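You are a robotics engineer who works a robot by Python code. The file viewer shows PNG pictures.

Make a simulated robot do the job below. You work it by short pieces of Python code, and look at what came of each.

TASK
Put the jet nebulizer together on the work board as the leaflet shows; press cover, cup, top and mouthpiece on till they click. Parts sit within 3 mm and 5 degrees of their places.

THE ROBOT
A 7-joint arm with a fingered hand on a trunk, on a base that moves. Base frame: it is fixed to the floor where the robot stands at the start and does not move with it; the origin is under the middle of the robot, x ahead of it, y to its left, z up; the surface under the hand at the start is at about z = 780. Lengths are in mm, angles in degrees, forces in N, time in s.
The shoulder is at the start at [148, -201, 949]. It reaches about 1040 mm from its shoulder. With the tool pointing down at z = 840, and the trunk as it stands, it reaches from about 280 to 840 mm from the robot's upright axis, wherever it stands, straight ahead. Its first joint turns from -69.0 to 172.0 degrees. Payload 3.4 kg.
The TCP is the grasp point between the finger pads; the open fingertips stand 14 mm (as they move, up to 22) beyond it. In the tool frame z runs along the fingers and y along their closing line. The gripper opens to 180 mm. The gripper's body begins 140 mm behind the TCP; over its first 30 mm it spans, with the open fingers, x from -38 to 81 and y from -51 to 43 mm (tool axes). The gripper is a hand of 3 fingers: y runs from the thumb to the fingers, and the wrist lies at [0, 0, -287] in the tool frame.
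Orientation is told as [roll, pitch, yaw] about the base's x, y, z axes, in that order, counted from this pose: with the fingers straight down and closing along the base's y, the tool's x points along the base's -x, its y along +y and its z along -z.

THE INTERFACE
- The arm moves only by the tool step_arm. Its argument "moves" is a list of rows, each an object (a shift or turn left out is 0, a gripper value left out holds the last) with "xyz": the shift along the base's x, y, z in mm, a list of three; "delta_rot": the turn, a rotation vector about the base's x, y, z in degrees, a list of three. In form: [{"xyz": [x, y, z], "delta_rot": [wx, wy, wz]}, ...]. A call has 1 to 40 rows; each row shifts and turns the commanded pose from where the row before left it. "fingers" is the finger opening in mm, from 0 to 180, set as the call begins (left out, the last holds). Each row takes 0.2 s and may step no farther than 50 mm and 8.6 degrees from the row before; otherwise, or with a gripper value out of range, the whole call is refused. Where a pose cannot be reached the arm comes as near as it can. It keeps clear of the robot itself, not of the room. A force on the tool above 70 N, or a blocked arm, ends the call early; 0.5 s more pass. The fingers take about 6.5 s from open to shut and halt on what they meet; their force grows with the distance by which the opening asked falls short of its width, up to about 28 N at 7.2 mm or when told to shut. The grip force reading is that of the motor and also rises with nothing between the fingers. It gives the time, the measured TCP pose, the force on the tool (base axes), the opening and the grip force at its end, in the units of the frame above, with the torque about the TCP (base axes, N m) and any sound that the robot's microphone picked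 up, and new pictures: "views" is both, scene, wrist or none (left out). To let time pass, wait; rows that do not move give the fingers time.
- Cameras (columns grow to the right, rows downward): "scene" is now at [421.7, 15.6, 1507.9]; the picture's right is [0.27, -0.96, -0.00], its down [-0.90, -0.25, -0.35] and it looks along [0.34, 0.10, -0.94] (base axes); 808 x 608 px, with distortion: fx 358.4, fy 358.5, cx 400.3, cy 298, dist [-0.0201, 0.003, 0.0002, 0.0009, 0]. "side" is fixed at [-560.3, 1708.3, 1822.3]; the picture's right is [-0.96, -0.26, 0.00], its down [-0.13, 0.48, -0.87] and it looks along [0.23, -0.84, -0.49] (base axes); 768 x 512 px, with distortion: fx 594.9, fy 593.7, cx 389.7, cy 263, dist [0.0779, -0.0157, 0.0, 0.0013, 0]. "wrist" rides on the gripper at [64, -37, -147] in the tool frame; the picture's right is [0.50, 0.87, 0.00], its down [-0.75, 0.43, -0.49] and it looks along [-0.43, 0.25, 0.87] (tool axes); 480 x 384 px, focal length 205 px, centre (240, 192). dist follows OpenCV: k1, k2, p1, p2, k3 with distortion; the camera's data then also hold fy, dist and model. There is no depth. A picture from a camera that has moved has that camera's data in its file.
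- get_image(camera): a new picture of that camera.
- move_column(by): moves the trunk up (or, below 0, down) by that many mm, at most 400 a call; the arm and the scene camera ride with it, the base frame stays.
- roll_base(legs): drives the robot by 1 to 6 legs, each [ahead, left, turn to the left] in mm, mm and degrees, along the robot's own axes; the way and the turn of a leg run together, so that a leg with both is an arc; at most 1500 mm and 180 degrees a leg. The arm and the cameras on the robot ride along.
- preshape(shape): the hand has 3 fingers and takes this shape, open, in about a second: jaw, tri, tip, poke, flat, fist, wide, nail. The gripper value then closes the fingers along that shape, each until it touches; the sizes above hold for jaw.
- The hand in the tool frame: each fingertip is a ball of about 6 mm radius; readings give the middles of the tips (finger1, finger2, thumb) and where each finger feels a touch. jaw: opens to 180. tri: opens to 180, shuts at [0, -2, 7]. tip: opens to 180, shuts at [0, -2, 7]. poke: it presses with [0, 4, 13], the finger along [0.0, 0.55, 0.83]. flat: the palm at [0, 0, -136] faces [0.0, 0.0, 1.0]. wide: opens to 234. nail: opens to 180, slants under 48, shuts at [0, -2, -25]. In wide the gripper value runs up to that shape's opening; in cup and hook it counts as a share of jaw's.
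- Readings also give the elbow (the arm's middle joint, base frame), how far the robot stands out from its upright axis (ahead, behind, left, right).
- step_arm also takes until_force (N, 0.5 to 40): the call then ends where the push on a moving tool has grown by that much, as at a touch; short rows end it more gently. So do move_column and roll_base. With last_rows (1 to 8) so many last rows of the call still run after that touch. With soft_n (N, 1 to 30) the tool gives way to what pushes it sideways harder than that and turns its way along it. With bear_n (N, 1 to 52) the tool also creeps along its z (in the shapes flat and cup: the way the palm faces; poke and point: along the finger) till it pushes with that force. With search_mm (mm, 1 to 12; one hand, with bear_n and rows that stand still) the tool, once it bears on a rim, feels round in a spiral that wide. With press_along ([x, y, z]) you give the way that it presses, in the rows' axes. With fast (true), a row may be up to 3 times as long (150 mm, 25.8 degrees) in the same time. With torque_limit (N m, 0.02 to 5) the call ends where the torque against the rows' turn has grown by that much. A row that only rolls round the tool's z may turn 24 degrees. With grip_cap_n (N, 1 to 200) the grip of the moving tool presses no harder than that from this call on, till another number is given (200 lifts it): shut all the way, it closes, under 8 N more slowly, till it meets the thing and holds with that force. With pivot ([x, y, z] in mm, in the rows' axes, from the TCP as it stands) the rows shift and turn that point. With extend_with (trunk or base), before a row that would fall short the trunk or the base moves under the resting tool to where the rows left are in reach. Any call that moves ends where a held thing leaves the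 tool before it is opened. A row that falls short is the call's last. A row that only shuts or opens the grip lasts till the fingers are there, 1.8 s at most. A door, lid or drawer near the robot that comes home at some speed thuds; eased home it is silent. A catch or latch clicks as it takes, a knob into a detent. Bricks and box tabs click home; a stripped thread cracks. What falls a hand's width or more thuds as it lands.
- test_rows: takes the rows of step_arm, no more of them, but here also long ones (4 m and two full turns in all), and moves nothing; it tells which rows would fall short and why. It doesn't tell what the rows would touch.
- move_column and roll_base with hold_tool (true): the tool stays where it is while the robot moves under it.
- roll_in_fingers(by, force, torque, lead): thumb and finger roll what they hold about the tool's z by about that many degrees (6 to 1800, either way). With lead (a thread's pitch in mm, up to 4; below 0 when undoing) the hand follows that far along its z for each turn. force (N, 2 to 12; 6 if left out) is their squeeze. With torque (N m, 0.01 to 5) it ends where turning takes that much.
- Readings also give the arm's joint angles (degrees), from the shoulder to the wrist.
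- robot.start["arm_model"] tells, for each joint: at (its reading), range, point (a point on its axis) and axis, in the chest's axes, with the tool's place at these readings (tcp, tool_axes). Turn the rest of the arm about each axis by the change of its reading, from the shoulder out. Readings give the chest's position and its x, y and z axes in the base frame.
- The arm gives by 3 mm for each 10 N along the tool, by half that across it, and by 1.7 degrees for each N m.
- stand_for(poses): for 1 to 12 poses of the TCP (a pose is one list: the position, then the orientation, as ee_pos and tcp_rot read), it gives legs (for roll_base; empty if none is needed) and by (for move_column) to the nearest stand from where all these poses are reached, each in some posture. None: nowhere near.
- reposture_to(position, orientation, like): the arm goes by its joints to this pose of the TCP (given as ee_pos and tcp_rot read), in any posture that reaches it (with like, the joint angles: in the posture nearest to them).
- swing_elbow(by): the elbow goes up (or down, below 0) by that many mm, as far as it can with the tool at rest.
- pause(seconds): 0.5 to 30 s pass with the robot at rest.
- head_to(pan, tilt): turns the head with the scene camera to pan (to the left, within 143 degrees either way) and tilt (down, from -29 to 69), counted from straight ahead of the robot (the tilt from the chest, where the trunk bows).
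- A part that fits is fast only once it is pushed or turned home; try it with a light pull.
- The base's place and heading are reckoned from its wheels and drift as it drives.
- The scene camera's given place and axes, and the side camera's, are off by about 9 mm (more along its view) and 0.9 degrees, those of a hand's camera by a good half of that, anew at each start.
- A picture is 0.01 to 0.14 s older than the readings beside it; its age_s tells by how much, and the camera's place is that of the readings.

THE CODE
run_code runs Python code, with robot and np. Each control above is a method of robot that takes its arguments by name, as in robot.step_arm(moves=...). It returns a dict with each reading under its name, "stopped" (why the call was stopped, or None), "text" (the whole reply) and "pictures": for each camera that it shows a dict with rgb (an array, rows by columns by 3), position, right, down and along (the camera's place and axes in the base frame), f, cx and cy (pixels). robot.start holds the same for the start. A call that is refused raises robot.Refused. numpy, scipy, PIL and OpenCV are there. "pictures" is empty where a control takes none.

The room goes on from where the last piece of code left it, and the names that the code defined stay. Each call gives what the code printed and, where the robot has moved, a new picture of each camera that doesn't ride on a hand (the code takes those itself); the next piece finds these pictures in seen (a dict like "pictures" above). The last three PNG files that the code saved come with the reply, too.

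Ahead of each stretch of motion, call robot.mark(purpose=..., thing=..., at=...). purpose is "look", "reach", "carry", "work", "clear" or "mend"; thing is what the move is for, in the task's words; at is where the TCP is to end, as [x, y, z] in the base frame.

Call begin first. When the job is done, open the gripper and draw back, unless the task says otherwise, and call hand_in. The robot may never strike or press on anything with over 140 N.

Request:
begin()

```text
The code runs in /workdir/runs/start0.
time_s: 0.0
ee_pos: [364.2, 252.4, 1132.2]
tcp_rot: [0.0, 0.1, 0.0]
ft_force: [-0.6, 0.1, -0.5]
torque: [-0.01, -0.01, -0.03]
finger_gap: 179.7
finger_force: 0.1
shape: jaw
fingertips: [[83.5, 48.4, 6.7], [-83.3, 47.5, 6.8], [0.3, -96.3, 7.3]]
joint angles: [169.0, -15.4, -60.9, 64.8, 136.1, -115.1, 14.8]
elbow: [355.0, -73.7, 1250.8]
trunk travel left (down, up): [-64.0, 479.0]
robot x, y, heading: [5.4, -3.6, 0.0]
stands out: [478.0, 256.0, 309.0, 274.0]
chest position: [134.4, -1.0, 955.4]
chest axes: [[0.8989, 0.0002, -0.4382], [0.0, 1.0, 0.0004], [0.4382, -0.0004, 0.8989]]
head pan, tilt: [15.7, 69.3]
at 0 s; pictures: scene, side
```

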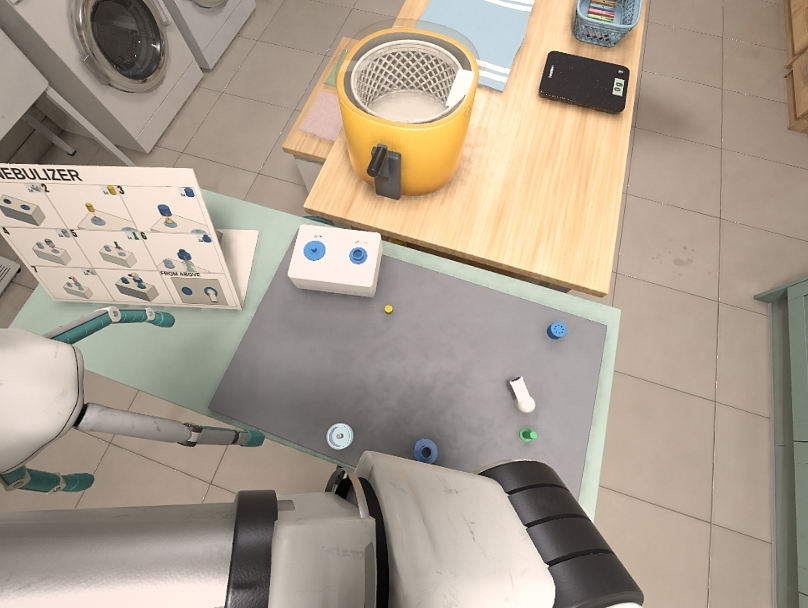

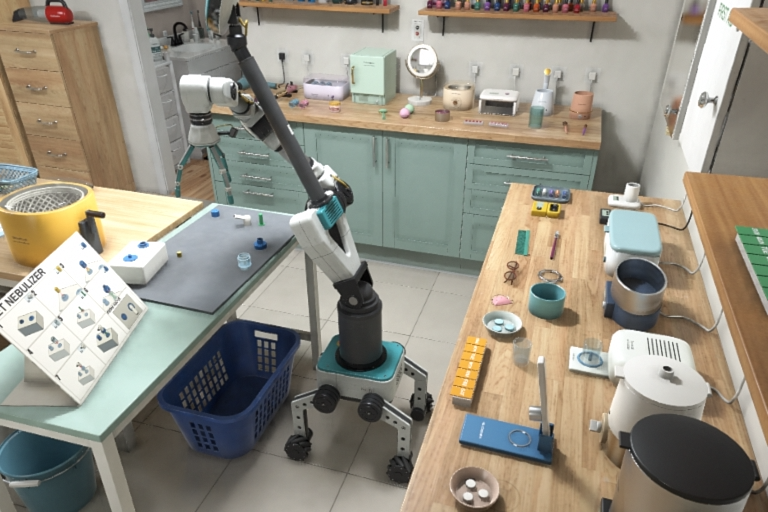

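```python
from PIL import Image
import cv2, os
print(os.getcwd())
s=robot.start
print(s.keys())
print(s['arm_model'])
P={c:robot.get_image(camera=c) for c in ['scene','side','wrist']}
print(P['scene'].keys())
print({k:v for k,v in P['scene']['pictures']['scene'].items() if k!='rgb'})
print({k:v for k,v in P['wrist']['pictures']['wrist'].items() if k!='rgb'})
def crop(pic,box,sc,name):
    a=pic['rgb'] if isinstance(pic,dict) else pic
    im=Image.fromarray(np.asarray(a).astype(np.uint8)).crop(box)
    im=im.resize((int(im.width*sc),int(im.height*sc)),Image.LANCZOS); im.save(name)
sc0=P['scene']['pictures']['scene']; sd0=P['side']['pictures']['side']; w0=P['wrist']['pictures']['wrist']
crop(sc0,(0,150,270,320),5,'a.png')
crop(sd0,(0,220,170,420),5,'b.png')
crop(w0,(0,0,480,384),2,'c.png')
```

```text
/workdir/runs/start0
dict_keys(['stopped', 'text', 'time_s', 'ee_pos', 'tcp_rot', 'ft_force', 'torque', 'finger_gap', 'finger_force', 'shape', 'fingertips', 'joint angles', 'elbow', 'trunk travel left (down, up)', 'robot x, y, heading', 'stands out', 'chest position', 'chest axes', 'head pan, tilt', 'pictures', 'arm_model'])
{'at': [169.04, -15.37, -60.94, 64.81, 136.11, -115.11, 14.79], 'range': [[-66.0, 170.0], [-23.0, 147.0], [-147.0, 147.0], [2.0, 144.0], [-164.0, 164.0], [-115.0, 115.0], [-172.0, 172.0]], 'point': [[15.3, -125.7, -0.8], [15.3, -200.6, -0.8], [36.0, -169.9, 108.6], [67.4, -71.4, 359.3], [34.9, 24.3, 420.4], [-2.8, 252.8, 516.0], [21.5, 252.8, 466.6]], 'axis': [[-0.0002, -1.0, 0.0004], [0.9827, -0.0002, -0.1854], [0.1788, 0.2654, 0.9474], [-0.8352, -0.468, 0.2888], [-0.3945, 0.8757, 0.2784], [0.8676, 0.2551, 0.4269], [0.4416, -0.0005, -0.8972]], 'slides': [False, False, False, False, False, False, False], 'tcp': [124.0, 252.6, 258.3], 'tool_axes': [[-0.8972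, 0.0001, -0.4416], [0.0003, 1.0, -0.0004], [0.4416, -0.0005, -0.8972]]}
dict_keys(['stopped', 'text', 'taken', 'pictures'])
{'position': array([ 421.7,   15.6, 1507.9]), 'right': array([ 0.2705, -0.9627, -0.0017]), 'down': array([-0.9023, -0.2529, -0.349 ]), 'along': array([ 0.3356,  0.0959, -0.9371]), 'f': 358.4, 'cx': 400.3, 'cy': 298.0, 'fy': 358.5, 'dist': array([-0.0201,  0.003 ,  0.0002,  0.0009,  0.    ]), 'model': 'radial', 'age_s': 0.02}
{'position': array([ 300.6,  215.8, 1278.6]), 'right': array([-0.4987,  0.8668,  0.001 ]), 'down': array([0.755 , 0.4337, 0.4918]), 'along': array([ 0.4258,  0.246 , -0.8707]), 'f': 205.2, 'cx': 240.0, 'cy': 192.0, 'age_s': 0.021}
at 0 s; pictures: a.png, b.png, c.png
```

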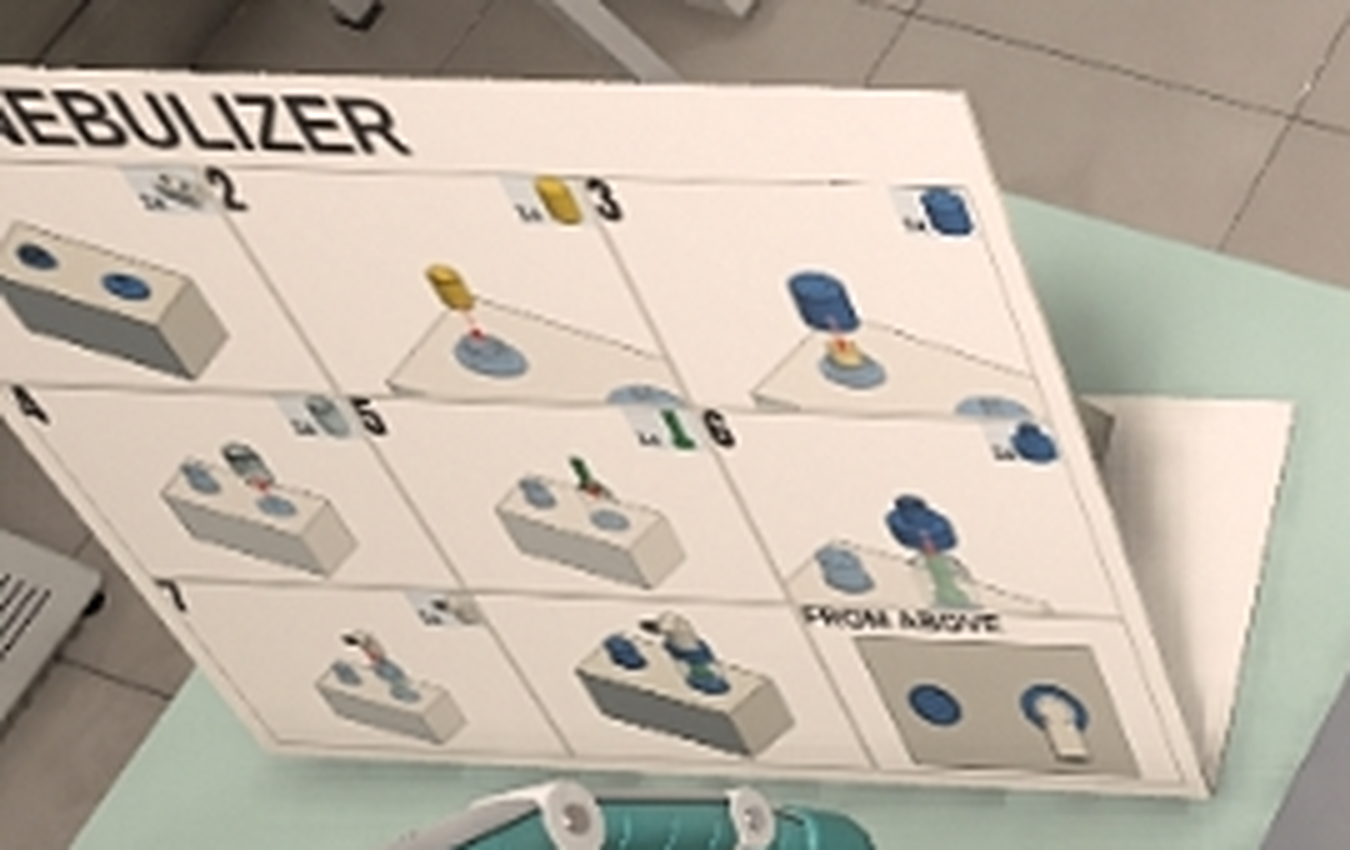

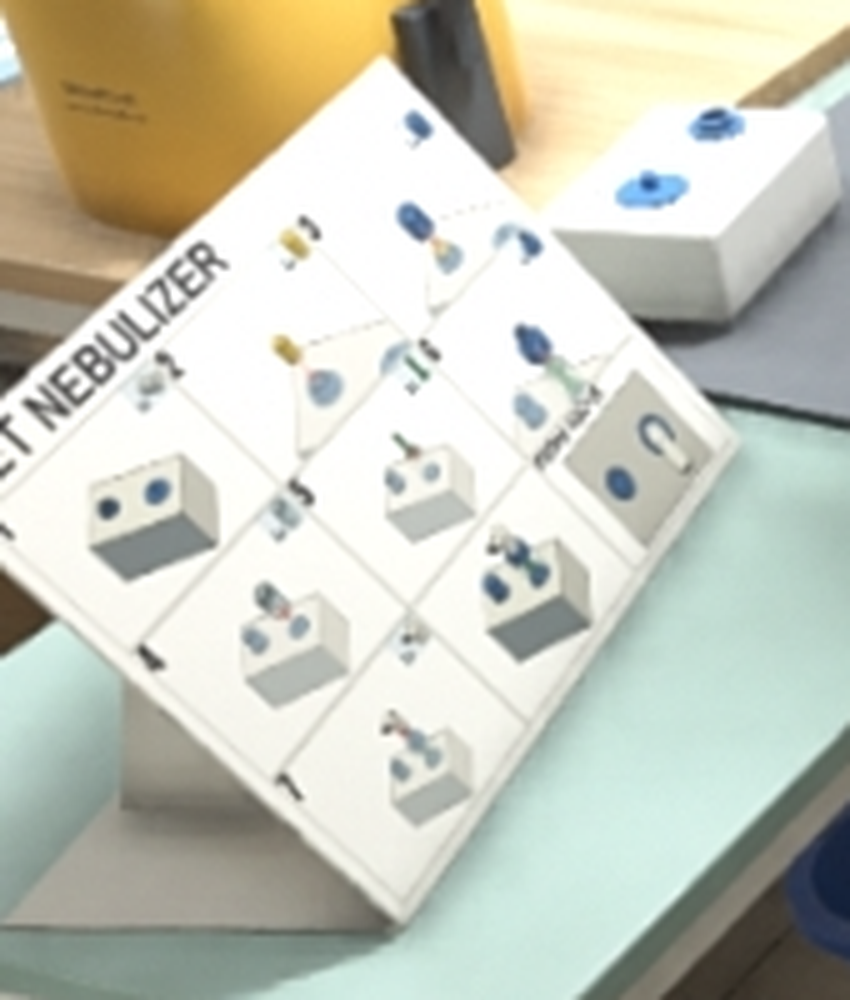

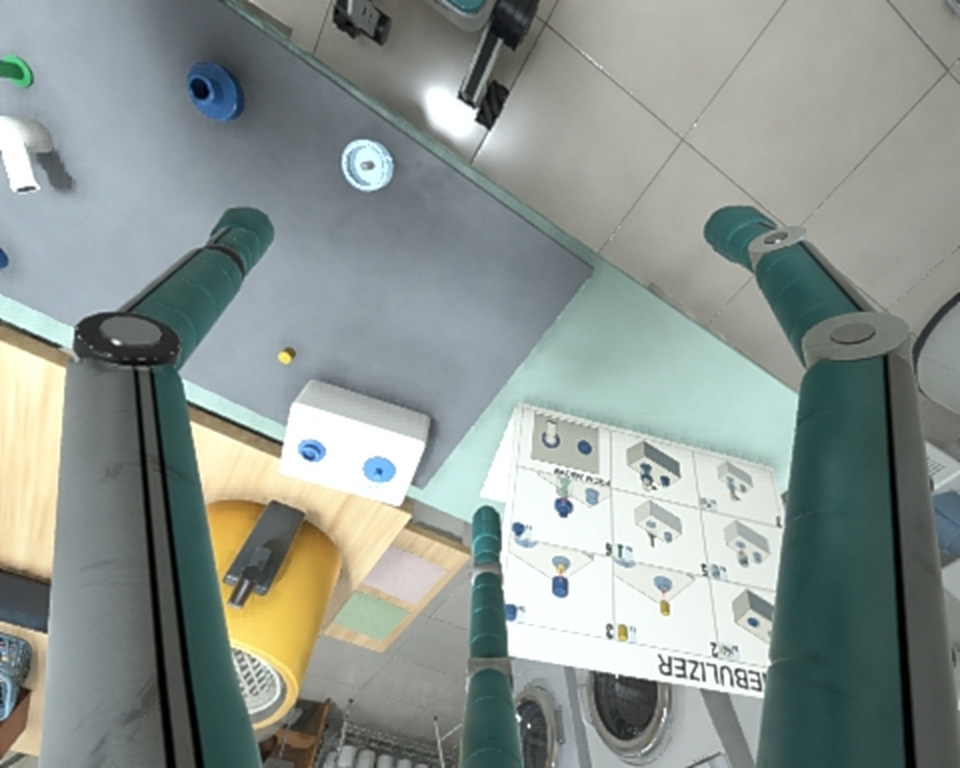

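```python
def avgpic(cam,n=6):
    ps=[robot.get_image(camera=cam)['pictures'][cam] for _ in range(n)]
    p=dict(ps[-1]); p['rgb']=np.mean([q['rgb'].astype(float) for q in ps],0)
    return p
sc0=avgpic('scene',8); sd0=avgpic('side',8); w0=avgpic('wrist',8)
crop(sc0,(275,210,415,330),8,'a.png')
crop(sc0,(310,305,580,475),5,'b.png')
crop(sd0,(100,195,300,305),7,'c.png')
```

```text
at 0 s; pictures: a.png, b.png, c.png
```

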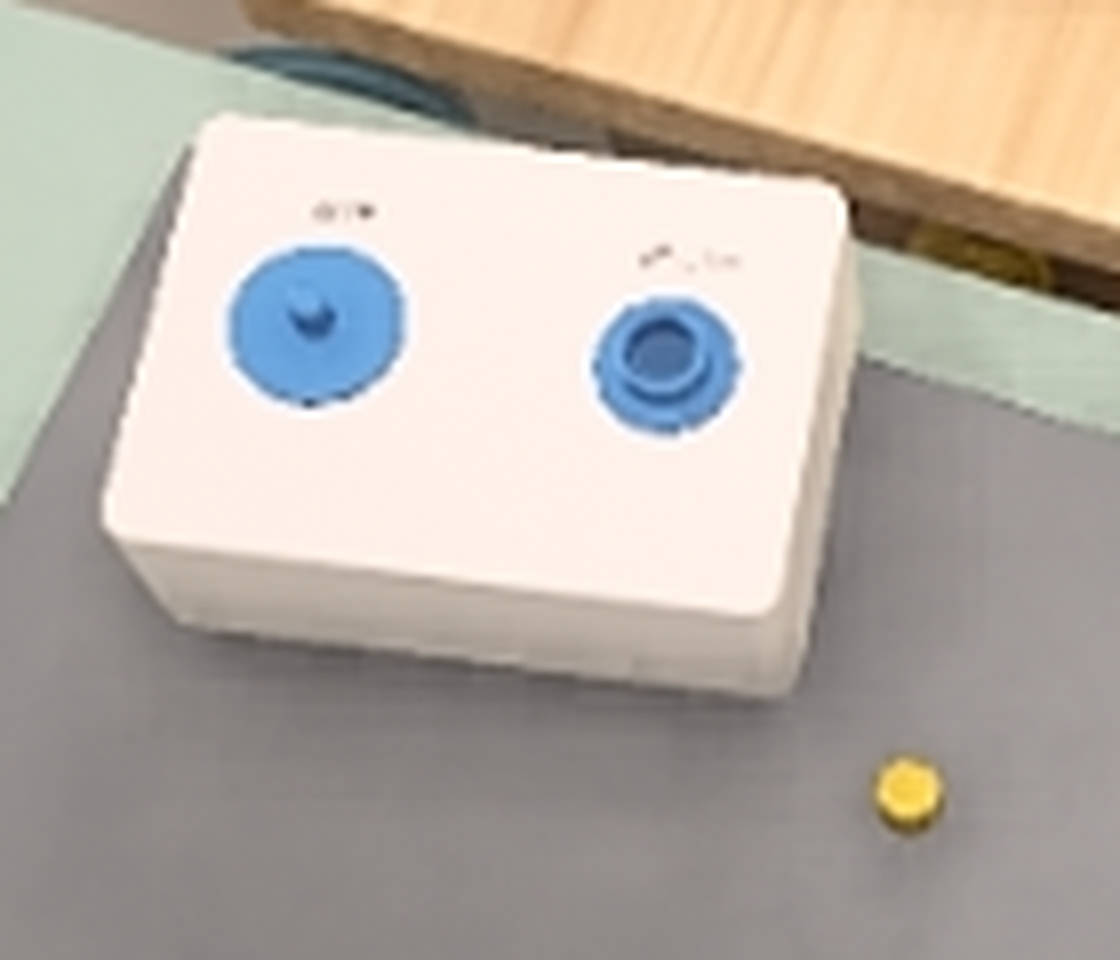

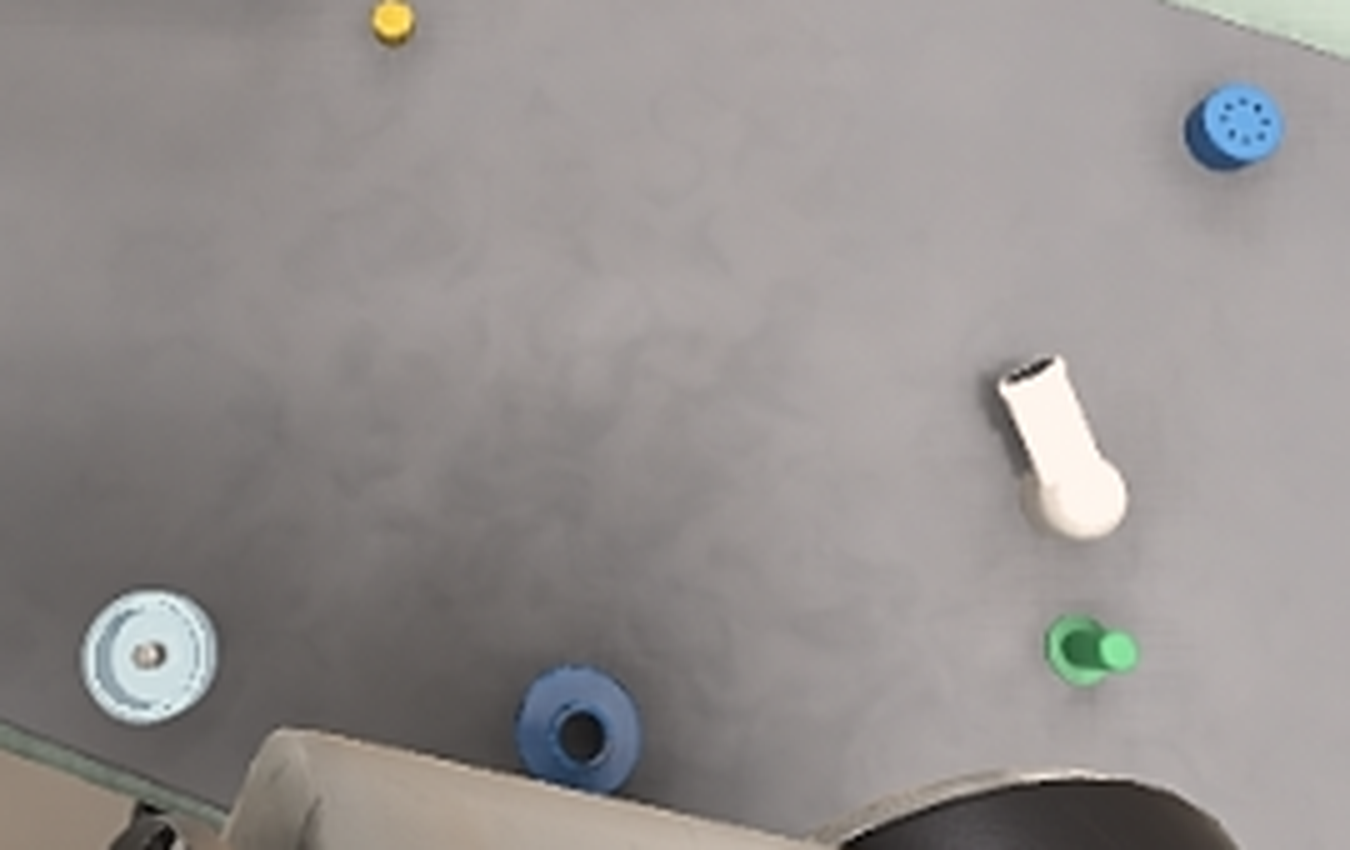

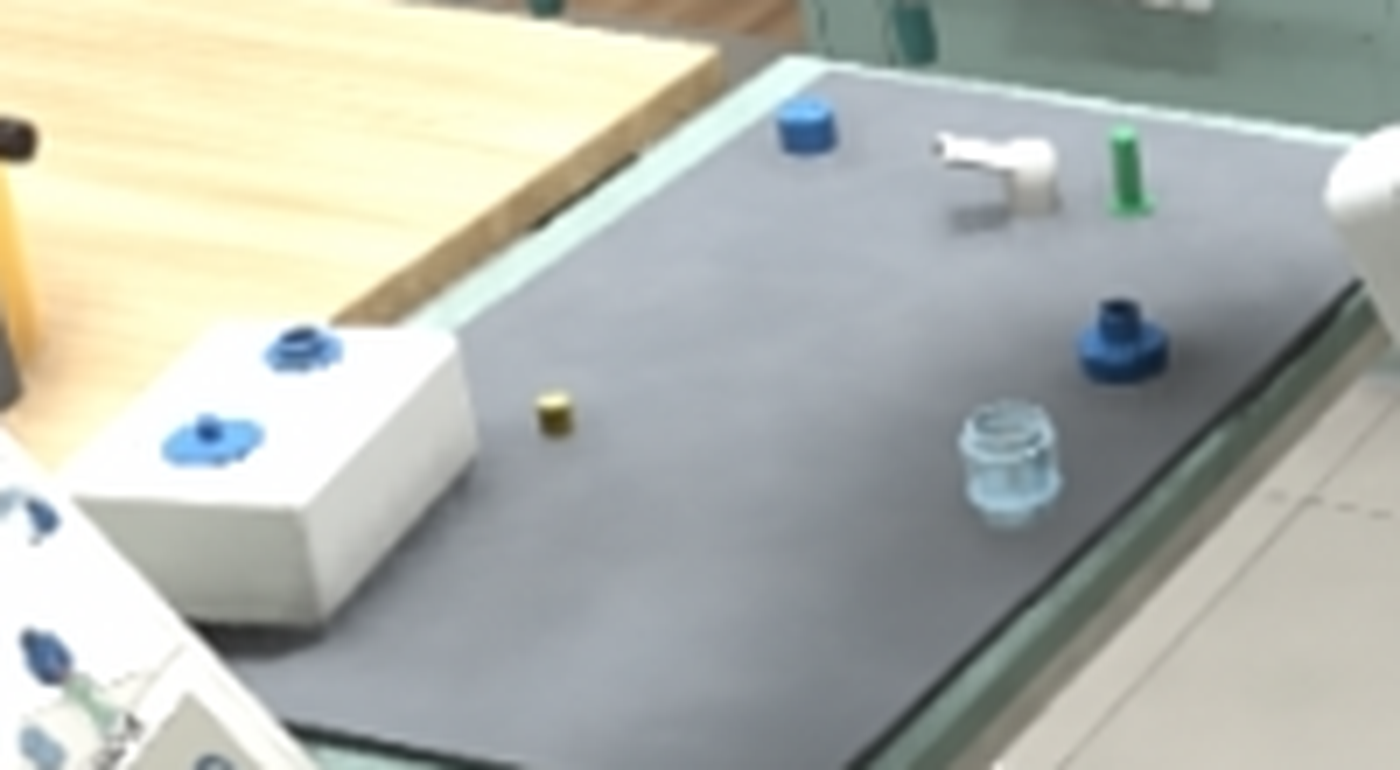

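```python
from scipy.spatial.transform import Rotation as Rot
from scipy.optimize import least_squares
np.set_printoptions(precision=2,suppress=True,linewidth=160)
def Kd(p):
    K=np.array([[p['f'],0,p['cx']],[0,p.get('fy',p['f']),p['cy']],[0,0,1.]])
    return K,np.array(p.get('dist',np.zeros(5)),float)
def Rc(p):
    M=np.array([p['right'],p['down'],p['along']]).T
    u,s_,vt=np.linalg.svd(M); return u@vt
def ray(p,uv):
    K,d=Kd(p); n=cv2.undistortPoints(np.array([[uv]],float),K,d)[0,0]
    v=Rc(p)@np.array([n[0],n[1],1]); return np.array(p['position'],float),v/np.linalg.norm(v)
def onz(p,uv,z):
    o,v=ray(p,uv); return o+v*(z-o[2])/v[2]
def proj(p,X):
    K,d=Kd(p); X=np.atleast_2d(np.array(X,float)); c=(X-p['position'])@Rc(p)
    return cv2.projectPoints(c,np.zeros(3),np.zeros(3),K,d)[0][:,0]
def tri(obs):
    A=np.zeros((3,3));b=np.zeros(3);R=[]
    for p,uv in obs:
        o,v=ray(p,uv);M=np.eye(3)-np.outer(v,v);A+=M;b+=M@o;R.append((M,o))
    X=np.linalg.solve(A,b); return X,[round(float(np.linalg.norm(M@(X-o))),1) for M,o in R]
def c2p(box,sc,uv): return (box[0]+uv[0]/sc-0.5,box[1]+uv[1]/sc-0.5)
A=lambda uv:c2p((275,210),8,uv);B=lambda uv:c2p((310,305),5,uv);C=lambda uv:c2p((100,195),7,uv);W=lambda uv:c2p((0,0),2,uv)
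pts={'filter_top':(A((909,790)),C((555,400)),W((285,356))),
'discL':(A((317,325)),C((213,442)),W((379,468))),
'sock_top':(A((663,350)),C((301,335)),W((309,452))),
'cup_top':(B((147,657)),C((1008,420)),W((366,165))),
'top_top':(B((584,737)),C((1121,305)),W((199,88))),
'green_top':(B((1118,651)),C((1123,134)),None),
'cover_top':(B((1244,120)),C((806,110)),None),
'mp_top':(B((1085,497)),C((1032,146)),None),
'mp_tip':(B((1030,372)),C((940,147)),W((25,188))),
'cFL':(A((103,528)),C((305,508)),W((432,416))),
'cFR':(A((772,617)),C((455,328)),W((296,400))),
'cFLb':(A((180,625)),C((322,628)),None),
}
for k,(a,b,c) in pts.items():
    print(k,tri([(sc0,a),(sd0,b)]), tri([(sc0,a),(w0,c)]) if c else '', onz(sc0,a,790))
for uv in [(208,409),(607,325),(302,224)]: print(onz(sc0,uv,785))
# leaflet
src=np.float32([c2p((0,150),5,u) for u in [(205,168),(968,186),(1182,783),(576,760)]])
dst=np.float32([(480,20),(1400,20),(1400,940),(480,940)])
H=cv2.getPerspectiveTransform(src,dst)
Image.fromarray(np.clip(cv2.warpPerspective(sc0['rgb'],H,(1420,960),flags=cv2.INTER_LANCZOS4),0,255).astype(np.uint8)).save('a.png')
crop(w0,(130,160,230,260),10,'b.png')
```

```text
filter_top (array([645.03, 106.03, 811.96]), [2.6, 2.6]) (array([653.4 , 106.61, 763.12]), [6.2, 6.2]) [649.57 107.63 790.  ]
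discL (array([703.98, 276.01, 869.86]), [1.9, 1.9]) (array([720.03, 289.71, 822.38]), [4.7, 4.7]) [737.22 307.42 790.  ]
sock_top (array([716.64, 187.68, 879.69]), [2.4, 2.4]) (array([731.08, 193.78, 834.88]), [5.6, 5.6]) [755.93 210.85 790.  ]
cup_top (array([386.51, 117.94, 844.85]), [1.7, 1.7]) (array([375.78, 121.3 , 793.75]), [7.3, 7.3]) [381.97 125.46 790.  ]
top_top (array([402.64, -35.01, 830.21]), [2.1, 2.1]) (array([393.74, -41.4 , 797.28]), [6.7, 6.7]) [399.63 -39.14 790.  ]
green_top (array([ 480.97, -205.29,  842.9 ]), [3.6, 3.6])  [ 482.39 -225.01  790.  ]
cover_top (array([ 694.9 , -233.22,  818.  ]), [3.8, 3.8])  [ 702.28 -244.98  790.  ]
mp_top (array([ 529.6 , -188.73,  836.46]), [2.7, 2.7])  [ 534.57 -204.35  790.  ]
mp_tip (array([ 567.88, -159.76,  843.9 ]), [3.9, 3.9]) (array([ 567.19, -173.71,  809.05]), [5.5, 5.5]) [ 576.09 -176.01  790.  ]
cFL (array([637.53, 308.52, 863.41]), [0.5, 0.5]) (array([662.73, 343.08, 748.14]), [19.9, 19.9]) [662.6  342.19 790.  ]
cFR (array([662.24, 143.92, 868.75]), [4.5, 4.5]) (array([674.82, 148.78, 813.23]), [4.9, 4.9]) [686.96 157.25 790.  ]
cFLb (array([640.76, 308.91, 798.03]), [1.9, 1.9])  [641.46 311.15 790.  ]
[357.73 387.84 785.  ]
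[ 739.56 -345.05  785.  ]
[796.35 361.18 785.  ]
at 0 s; pictures: a.png, b.png
```

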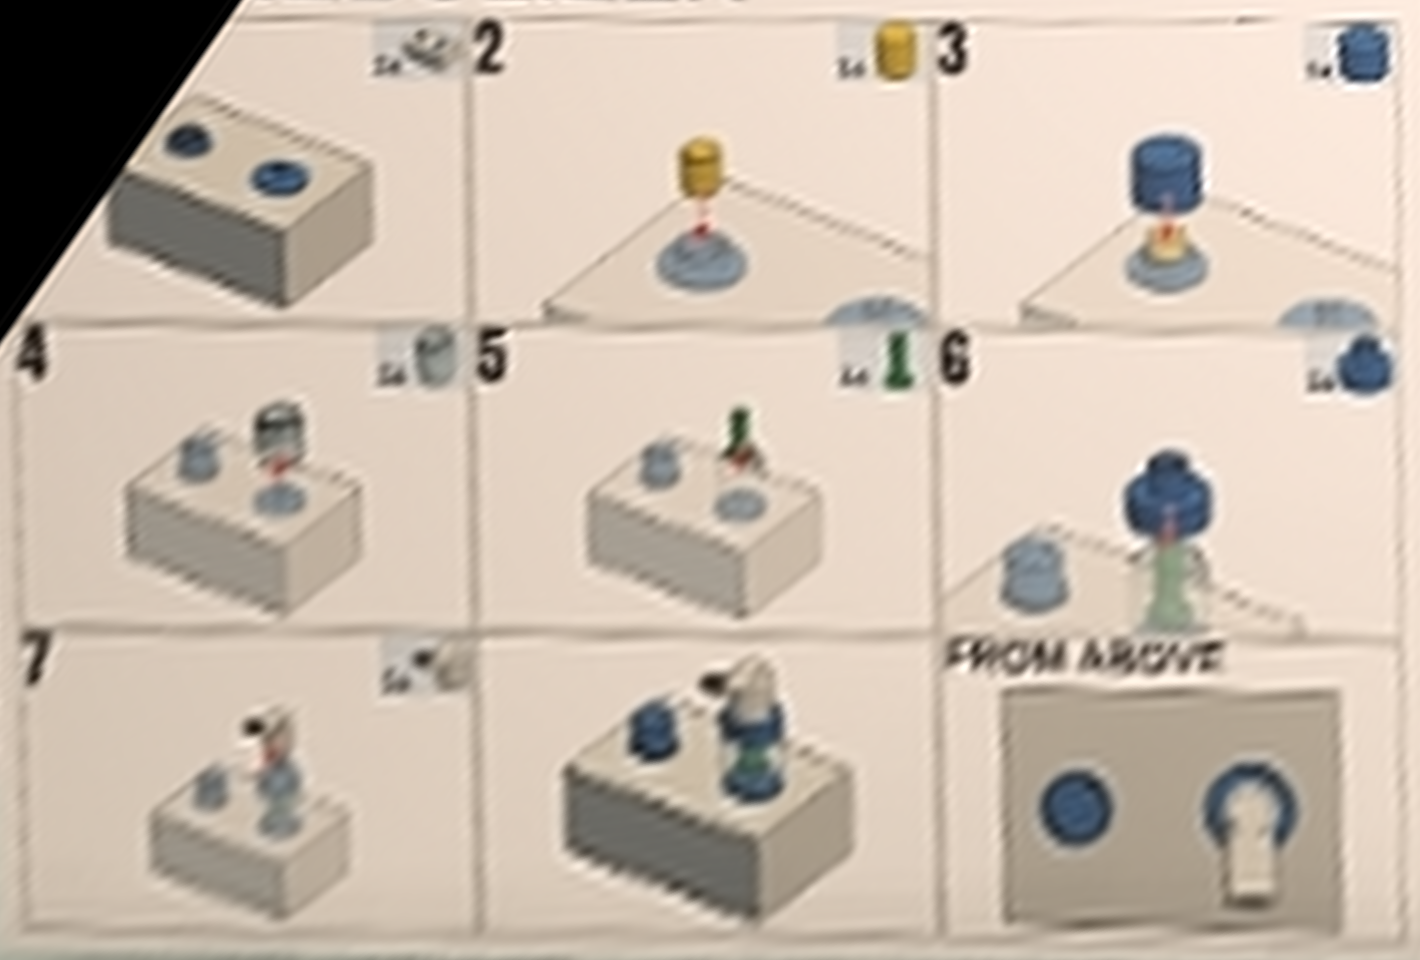

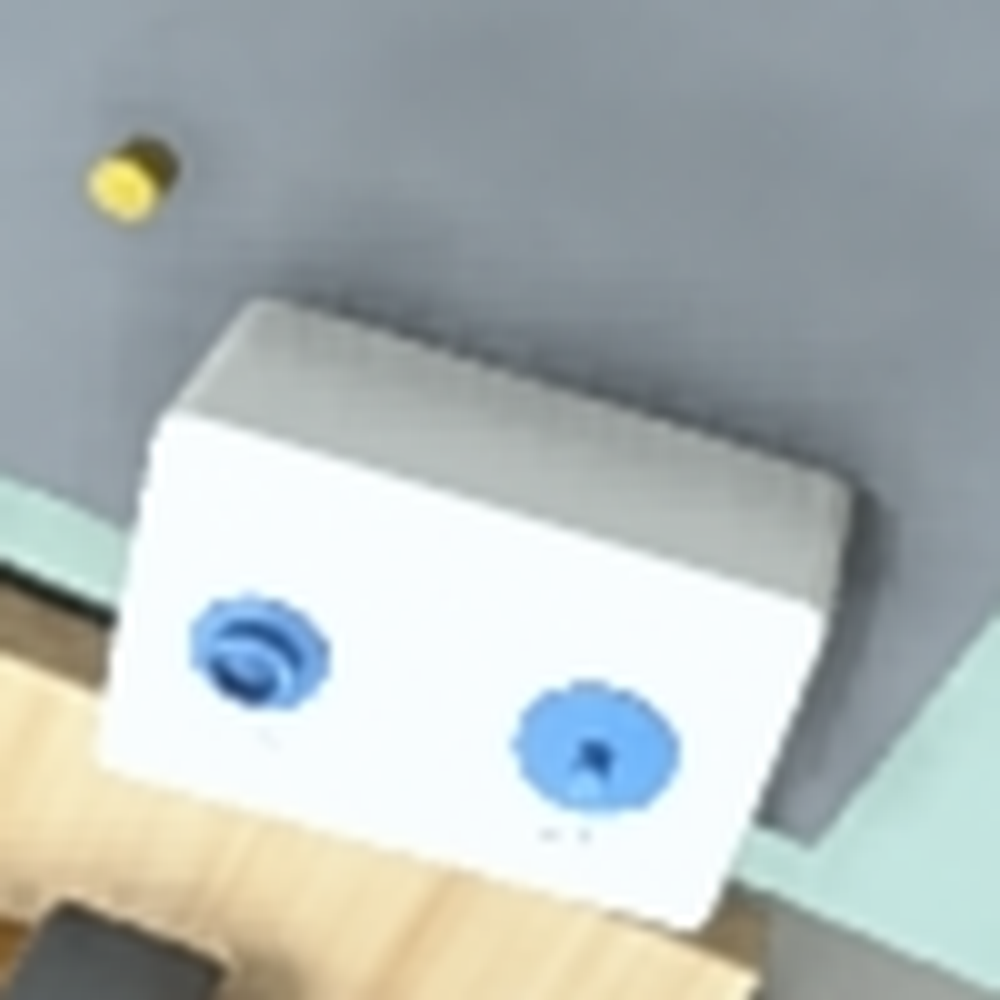

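```python
import json
poses=[[648,107,803,0,0,0],[712,283,870,0,0,0],[712,283,940,0,0,0],[698,-238,808,0,0,0],[384,120,825,0,0,0],[384,120,920,0,0,0],[724,191,1020,0,0,0],[481,-210,830,0,0,0],[400,-37,805,0,0,0],[531,-193,815,0,0,-53],[724,191,990,0,0,98]]
r=robot.stand_for(poses=poses); print(r['text'])
p0=np.array(s['ee_pos'])
for q in poses:
    r=robot.test_rows(moves=[{'xyz':list(map(float,np.array(q[:3])-p0)),'delta_rot':[0,0,q[5]]}]); print(q,r['text'])
print(r.keys())
```

```text
legs: [[75.0, 225.0, 0.0]]
by: 0.0
[648, 107, 803, 0, 0, 0] every row is in reach
fingertips at the last pose, as now bent (base frame): [[564.0, 155.0, 797.0], [730.0, 155.0, 797.0], [647.0, 11.0, 797.0]]
[712, 283, 870, 0, 0, 0] would fall short: row 1 (row 1: joint 2 at its end (1 is at the shoulder); short by 79.0 mm and 0.0 degrees; no clear posture reaches the last pose from here; it does with the base 100.0 mm ahead and 0.0 to the left; it does with the tool turned by [11.0, -11.0, 0.0] degrees about the base axes; with extend_with the robot looks for a place from which the rows are in reach)
fingertips at the last pose, as now bent (base frame): [[628.0, 331.0, 864.0], [794.0, 331.0, 864.0], [711.0, 187.0, 864.0]]
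[712, 283, 940, 0, 0, 0] would fall short: row 1 (row 1: joint 2 at its end (1 is at the shoulder); short by 131.0 mm and 0.0 degrees; no clear posture reaches the last pose from here; it does with the base 71.0 mm ahead and 71.0 to the left; it does with the tool turned by [30.0, 0.0, 0.0] degrees about the base axes; with extend_with the robot looks for a place from which the rows are in reach)
fingertips at the last pose, as now bent (base frame): [[628.0, 331.0, 934.0], [794.0, 331.0, 934.0], [711.0, 187.0, 934.0]]
[698, -238, 808, 0, 0, 0] every row is in reach
fingertips at the last pose, as now bent (base frame): [[614.0, -190.0, 802.0], [780.0, -190.0, 802.0], [697.0, -334.0, 802.0]]
[384, 120, 825, 0, 0, 0] every row is in reach
fingertips at the last pose, as now bent (base frame): [[300.0, 168.0, 819.0], [466.0, 168.0, 819.0], [383.0, 24.0, 819.0]]
[384, 120, 920, 0, 0, 0] every row is in reach
fingertips at the last pose, as now bent (base frame): [[300.0, 168.0, 914.0], [466.0, 168.0, 914.0], [383.0, 24.0, 914.0]]
[724, 191, 1020, 0, 0, 0] would fall short: row 1 (row 1: joint 2, 6 at its end (1 is at the shoulder); short by 68.0 mm and 0.0 degrees; no clear posture reaches the last pose from here; it does with the base 71.0 mm ahead and 71.0 to the left; it does with the tool turned by [21.0, -21.0, 0.0] degrees about the base axes; with extend_with the robot looks for a place from which the rows are in reach)
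fingertips at the last pose, as now bent (base frame): [[640.0, 239.0, 1014.0], [806.0, 239.0, 1014.0], [723.0, 95.0, 1014.0]]
[481, -210, 830, 0, 0, 0] every row is in reach
fingertips at the last pose, as now bent (base frame): [[397.0, -162.0, 824.0], [563.0, -162.0, 824.0], [480.0, -306.0, 824.0]]
[400, -37, 805, 0, 0, 0] would fall short: row 1 (row 1: joint 1, 4 at its end (1 is at the shoulder); short by 14.0 mm and 0.0 degrees; another posture of the arm reaches the last pose; with extend_with the robot looks for a place from which the rows are in reach)
fingertips at the last pose, as now bent (base frame): [[316.0, 11.0, 799.0], [482.0, 11.0, 799.0], [399.0, -133.0, 799.0]]
[531, -193, 815, 0, 0, -53] every row is in reach
fingertips at the last pose, as now bent (base frame): [[519.0, -98.0, 809.0], [619.0, -231.0, 809.0], [454.0, -251.0, 809.0]]
[724, 191, 990, 0, 0, 98] would fall short: row 1 (row 1: joint 2, 6 at its end (1 is at the shoulder); short by 32.0 mm and 8.0 degrees; no clear posture reaches the last pose from here; it does with the base 100.0 mm ahead and 0.0 to the left; it does with the tool turned by [4.0, -30.0, 0.0] degrees about the base axes; with extend_with the robot looks for a place from which the rows are in reach)
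fingertips at the last pose, as now bent (base frame): [[687.0, 102.0, 984.0], [664.0, 266.0, 984.0], [819.0, 204.0, 984.0]]
dict_keys(['stopped', 'text', 'would fall short', 'fingertips at the last pose, as now bent (base frame)', 'pictures'])
at 0 s; pictures: scene, side
```

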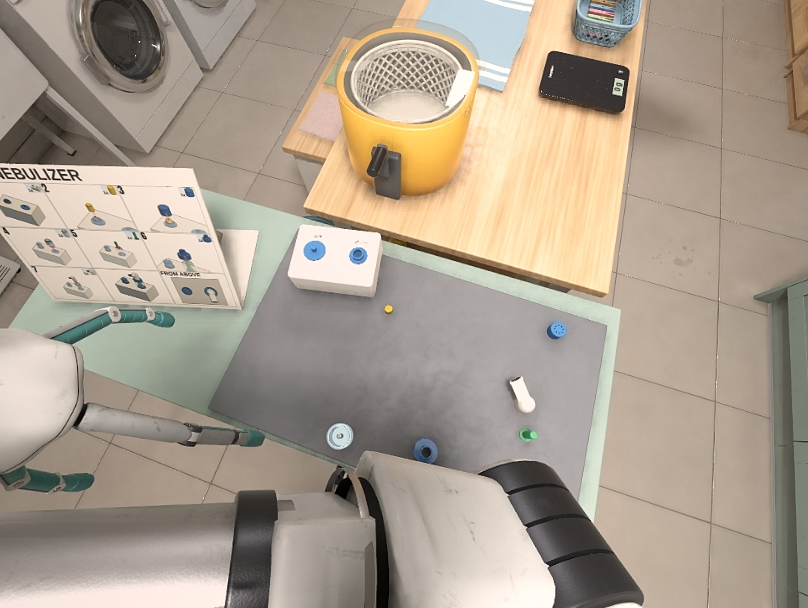

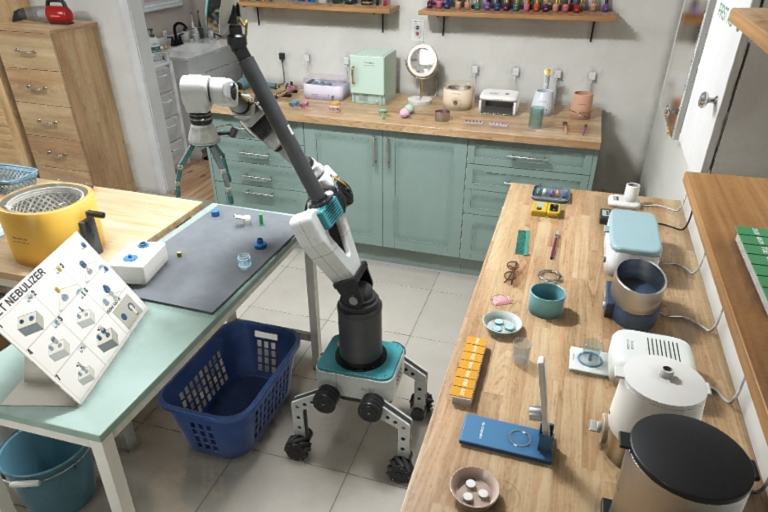

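```python
for uv,z in [((297,330),300),((212,420),300),((228,458),0),((282,405),0),((297,458),0),((400,482),0),((423,418),0),((316,365),0)]: print(uv,onz(sd0,uv,z))
print('table edge',[onz(sd0,uv,780) for uv in [(100,437),(300,232)]], [onz(w0,uv,780) for uv in [(113,0),(390,197)]])
AM=s['arm_model']; at=np.array(AM['at']); rng=np.array(AM['range']); PT=np.array(AM['point']); AX=np.array(AM['axis']); AX/=np.linalg.norm(AX,axis=1)[:,None]
TA=np.array(AM['tool_axes']).T
def rv(a,t):
    K=np.array([[0,-a[2],a[1]],[a[2],0,-a[0]],[-a[1],a[0],0]]); return np.eye(3)+np.sin(t)*K+(1-np.cos(t))*K@K
def fk(q,cp,cR):
    R=np.eye(3);t=np.zeros(3);el=None
    for i in range(7):
        Ri=rv(AX[i],np.radians(q[i]-at[i])); t=t+R@(PT[i]-Ri@PT[i]); R=R@Ri
        if i==3: el=cp+cR@(R@PT[3]+t)
    return cp+cR@(R@np.array(AM['tcp'])+t), cR@R@TA, el
R0=np.diag([-1.,1,-1])
def Rt(rpy): return Rot.from_euler('xyz',rpy,degrees=True).as_matrix()@R0
cp0=np.array(s['chest position']); cR0=np.array(s['chest axes']).T
print(fk(at,cp0,cR0))
def ik(pose,cp,cR,q0,freeyaw=False):
    Rg=Rt(pose[3:]); mid=rng.mean(1); half=(rng[:,1]-rng[:,0])/2
    def f(q):
        p,R,el=fk(q,cp,cR)
        e=Rot.from_matrix(R@Rg.T).as_rotvec()*300
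        return np.r_[p-pose[:3],e,((q-mid)/half)**6*1.0]
    r=least_squares(f,np.clip(q0,rng[:,0]+1,rng[:,1]-1),bounds=(rng[:,0],rng[:,1]),max_nfev=80)
    return r.x,np.linalg.norm(r.fun[:6]),fk(r.x,cp,cR)[2]
for d in [(75,225,0),(0,225,0),(0,225,150),(0,225,250),(30,150,250),(0,0,250)]:
    print(d)
    for q in poses:
        x,e,el=ik(np.array(q,float),cp0+d,cR0,at); print('  ',q,x.round(),round(e,1),el.round())
```

```text
(297, 330) [ 376.66 -210.24  300.  ]
(212, 420) [453.09 362.25 300.  ]
(228, 458) [486.98 264.05   0.  ]
(282, 405) [406.37 -59.51   0.  ]
(297, 458) [226.98 196.52   0.  ]
(400, 482) [-190.1  202.4    0. ]
(423, 418) [-202.63 -142.81    0.  ]
(316, 365) [ 363.14 -350.26   -0.  ]
table edge [array([354.08, 897.86, 780.  ]), array([ 325.07, -210.99,  780.  ])] [array([311.1 , -44.94, 780.  ]), array([346.92, 733.13, 780.  ])]
(array([ 359.05,  251.52, 1133.35]), array([[-1.,  0.,  0.],
       [ 0.,  1., -0.],
       [-0., -0., -1.]]), array([ 352.43,  -72.53, 1248.81]))
(75, 225, 0)
   [648, 107, 803, 0, 0, 0] [141.  45. -94. 125. 113. -91. -10.] 0.0 [ 491. -225. 1073.]
   [712, 283, 870, 0, 0, 0] [144.  16. -92.  96. 118. -93. -10.] 0.0 [ 557.  -49. 1127.]
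   [712, 283, 940, 0, 0, 0] [150.  13. -91.  88. 123. -98. -13.] 0.0 [ 540.  -35. 1160.]
   [698, -238, 808, 0, 0, 0] [ 145.   73. -103.  104.  102. -102.  -59.] 0.0 [ 352. -335. 1012.]
   [384, 120, 825, 0, 0, 0] [ 117.   29.  -39.  144.  145. -115.   41.] 69.0 [ 570. -143.  982.]
   [384, 120, 920, 0, 0, 0] [ 125.   29.  -26.  144.  156. -115.   47.] 2.6 [ 558. -148. 1032.]
   [724, 191, 1020, 0, 0, 0] [ 157.   20.  -93.   82.  128. -106.  -24.] 0.0 [ 503.  -79. 1193.]
   [481, -210, 830, 0, 0, 0] [ 64. 122. -19. 137. 123. -87. -60.] 0.0 [ 127. -308. 1121.]
   [400, -37, 805, 0, 0, 0] [ 113.   78.  -40.  144.  141. -115.  -10.] 80.7 [ 322. -349.  968.]
   [531, -193, 815, 0, 0, -53] [ 51. 112.  -7. 134. 118. -90.   1.] 0.0 [ 192. -335. 1089.]
   [724, 191, 990, 0, 0, 98] [ 154.   22.  -93.   87.  126. -103. -120.] 0.0 [ 511.  -92. 1178.]
(0, 225, 0)
   [648, 107, 803, 0, 0, 0] [140.  39. -98. 111. 110. -90. -19.] 0.0 [ 439. -196. 1076.]
   [712, 283, 870, 0, 0, 0] [143.  10. -97.  78. 117. -93. -22.] 0.0 [ 490.   -9. 1123.]
   [712, 283, 940, 0, 0, 0] [149.   6. -97.  69. 122. -99. -27.] 0.0 [ 472.   13. 1157.]
   [698, -238, 808, 0, 0, 0] [ 143.   61. -107.   88.  103.  -98.  -65.] 0.0 [ 339. -300. 1038.]
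   [384, 120, 825, 0, 0, 0] [ 114.   37.  -45.  144.  132. -115.   27.] 30.8 [ 469. -190.  962.]
   [384, 120, 920, 0, 0, 0] [ 149.   46.  -65.  139.  143. -100.   13.] 0.0 [ 379. -235. 1117.]
   [724, 191, 1020, 0, 0, 0] [ 156.   11. -102.   62.  127. -106.  -38.] 0.0 [ 444.  -17. 1192.]
   [481, -210, 830, 0, 0, 0] [ 132.   89.  -76.  128.  110. -113.  -47.] 0.0 [ 181. -361.  966.]
   [400, -37, 805, 0, 0, 0] [ 105.   72.  -39.  144.  128. -115.  -10.] 37.4 [ 286. -337.  946.]
   [531, -193, 815, 0, 0, -53] [ 144.   82.  -94.  124.  107. -108.    7.] 0.0 [ 221. -354.  985.]
   [724, 191, 990, 0, 0, 98] [ 153.   14. -100.   68.  124. -103. -133.] 0.0 [ 453.  -36. 1177.]
(0, 225, 150)
   [648, 107, 803, 0, 0, 0] [ 124.   41. -101.  116.   93.  -82.  -16.] 0.0 [ 457. -205. 1137.]
   [712, 283, 870, 0, 0, 0] [ 130.   13. -100.   88.  104.  -84.  -16.] 0.0 [ 519.  -30. 1188.]
   [712, 283, 940, 0, 0, 0] [137.  12. -99.  85. 111. -88. -19.] 0.0 [ 507.  -23. 1230.]
   [698, -238, 808, 0, 0, 0] [ 123.   65. -100.   93.   93.  -86.  -63.] 0.0 [ 338. -312. 1116.]
   [384, 120, 825, 0, 0, 0] [ 170.   18. -136.  144.  126.  -43.   -7.] 65.7 [ 384.  -73. 1387.]
   [384, 120, 920, 0, 0, 0] [ 170.   37. -114.  144.  133.  -68.   -3.] 48.6 [ 349. -184. 1355.]
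   [724, 191, 1020, 0, 0, 0] [144.  20. -99.  84. 116. -94. -27.] 0.0 [ 477.  -80. 1270.]
   [481, -210, 830, 0, 0, 0] [ 76.  97. -49. 135.  94. -88. -50.] 0.0 [ 145. -362. 1128.]
   [400, -37, 805, 0, 0, 0] [ 167.   68. -147.  144.  104.  -74.  -26.] 69.0 [ 270. -326. 1209.]
   [531, -193, 815, 0, 0, -53] [116.  87. -89. 129.  90. -91.   5.] 0.0 [ 202. -359. 1098.]
   [724, 191, 990, 0, 0, 98] [ 141.   21.  -99.   87.  114.  -92. -124.] 0.0 [ 484.  -87. 1253.]
(0, 225, 250)
   [648, 107, 803, 0, 0, 0] [ 110.   40. -100.  113.   80.  -79.  -16.] 0.0 [ 459. -202. 1161.]
   [712, 283, 870, 0, 0, 0] [ 119.   13. -100.   89.   93.  -80.  -14.] 0.0 [ 530.  -32. 1215.]
   [712, 283, 940, 0, 0, 0] [ 127.   13. -100.   89.  101.  -83.  -15.] 0.0 [ 524.  -32. 1266.]
   [698, -238, 808, 0, 0, 0] [107.  64. -93.  90.  86. -79. -63.] 0.0 [ 343. -308. 1166.]
   [384, 120, 825, 0, 0, 0] [  70.   38.  -66.  144.   70. -115.    6.] 61.7 [ 382. -190.  978.]
   [384, 120, 920, 0, 0, 0] [ 170.   16. -138.  144.  126.  -41.   -7.] 65.9 [ 386.  -64. 1489.]
   [724, 191, 1020, 0, 0, 0] [ 135.   23. -101.   92.  108.  -87.  -23.] 0.0 [ 495.  -97. 1316.]
   [481, -210, 830, 0, 0, 0] [ 73.  94. -64. 134.  80. -76. -49.] 0.0 [ 158. -362. 1208.]
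   [400, -37, 805, 0, 0, 0] [  30.   52.  -18.  144.   63. -115.  -33.] 52.4 [ 196. -274.  957.]
   [531, -193, 815, 0, 0, -53] [ 92.  85. -82. 127.  79. -79.   6.] 0.0 [ 209. -357. 1176.]
   [724, 191, 990, 0, 0, 98] [ 132.   23. -100.   93.  105.  -86. -120.] 0.0 [ 500. -101. 1296.]
(30, 150, 250)
   [648, 107, 803, 0, 0, 0] [ 111.   32. -101.  116.   80.  -79.   -5.] 0.0 [ 518. -230. 1161.]
   [712, 283, 870, 0, 0, 0] [118.   5. -99.  87.  93. -82.  -8.] 0.0 [ 564.  -51. 1208.]
   [712, 283, 940, 0, 0, 0] [127.   4. -99.  87. 102. -82.  -9.] 0.0 [ 558.  -49. 1268.]
   [698, -238, 808, 0, 0, 0] [107.  65. -94. 104.  83. -79. -50.] 0.0 [ 368. -386. 1165.]
   [384, 120, 825, 0, 0, 0] [  77.   25.  -79.  144.   70. -115.   23.] 52.4 [ 466. -183.  978.]
   [384, 120, 920, 0, 0, 0] [ 170.    4. -125.  144.  128.  -37.    8.] 55.7 [ 418.  -53. 1500.]
   [724, 191, 1020, 0, 0, 0] [135.  16. -99.  92. 109. -86. -15.] 0.0 [ 536. -126. 1321.]
   [481, -210, 830, 0, 0, 0] [ 64.  91. -56. 144.  76. -79. -36.] 2.4 [ 203. -437. 1195.]
   [400, -37, 805, 0, 0, 0] [  48.   48.  -45.  144.   64. -115.  -15.] 77.9 [ 303. -324.  955.]
   [531, -193, 815, 0, 0, -53] [ 93.  82. -84. 137.  75. -81.  19.] 0.0 [ 256. -429. 1168.]
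   [724, 191, 990, 0, 0, 98] [ 132.   16.  -99.   94.  106.  -85. -112.] 0.0 [ 542. -128. 1302.]
(0, 0, 250)
   [648, 107, 803, 0, 0, 0] [ 111.   10. -100.   96.   84.  -79.   -3.] 0.0 [ 530. -236. 1159.]
   [712, 283, 870, 0, 0, 0] [112. -23. -91.  46.  87. -87. -21.] 6.9 [ 489.  -22. 1173.]
   [712, 283, 940, 0, 0, 0] [119. -23. -89.  46.  92. -91. -21.] 6.6 [ 489.  -22. 1216.]
   [698, -238, 808, 0, 0, 0] [108.  49. -95. 104.  82. -81. -34.] 0.0 [ 420. -472. 1157.]
   [384, 120, 825, 0, 0, 0] [ 114.    6. -105.  135.   78.  -80.   40.] 0.0 [ 533. -210. 1179.]
   [384, 120, 920, 0, 0, 0] [129.   6. -96. 136.  96. -77.  39.] 0.0 [ 524. -212. 1283.]
   [724, 191, 1020, 0, 0, 0] [131.  -9. -96.  61. 108. -90. -20.] 0.0 [ 509. -108. 1296.]
   [481, -210, 830, 0, 0, 0] [  53.   51.  -38.  144.   66. -115.  -19.] 6.4 [ 289. -487.  980.]
   [400, -37, 805, 0, 0, 0] [  71.   30.  -75.  144.   61. -115.   13.] 22.6 [ 402. -366.  958.]
   [531, -193, 815, 0, 0, -53] [106.  60. -98. 137.  75. -83.  42.] 0.0 [ 366. -518. 1157.]
   [724, 191, 990, 0, 0, 98] [ 128.   -9.  -96.   63.  105.  -89. -117.] 0.0 [ 515. -113. 1277.]
at 0 s; pictures: none, as the robot has not moved
```

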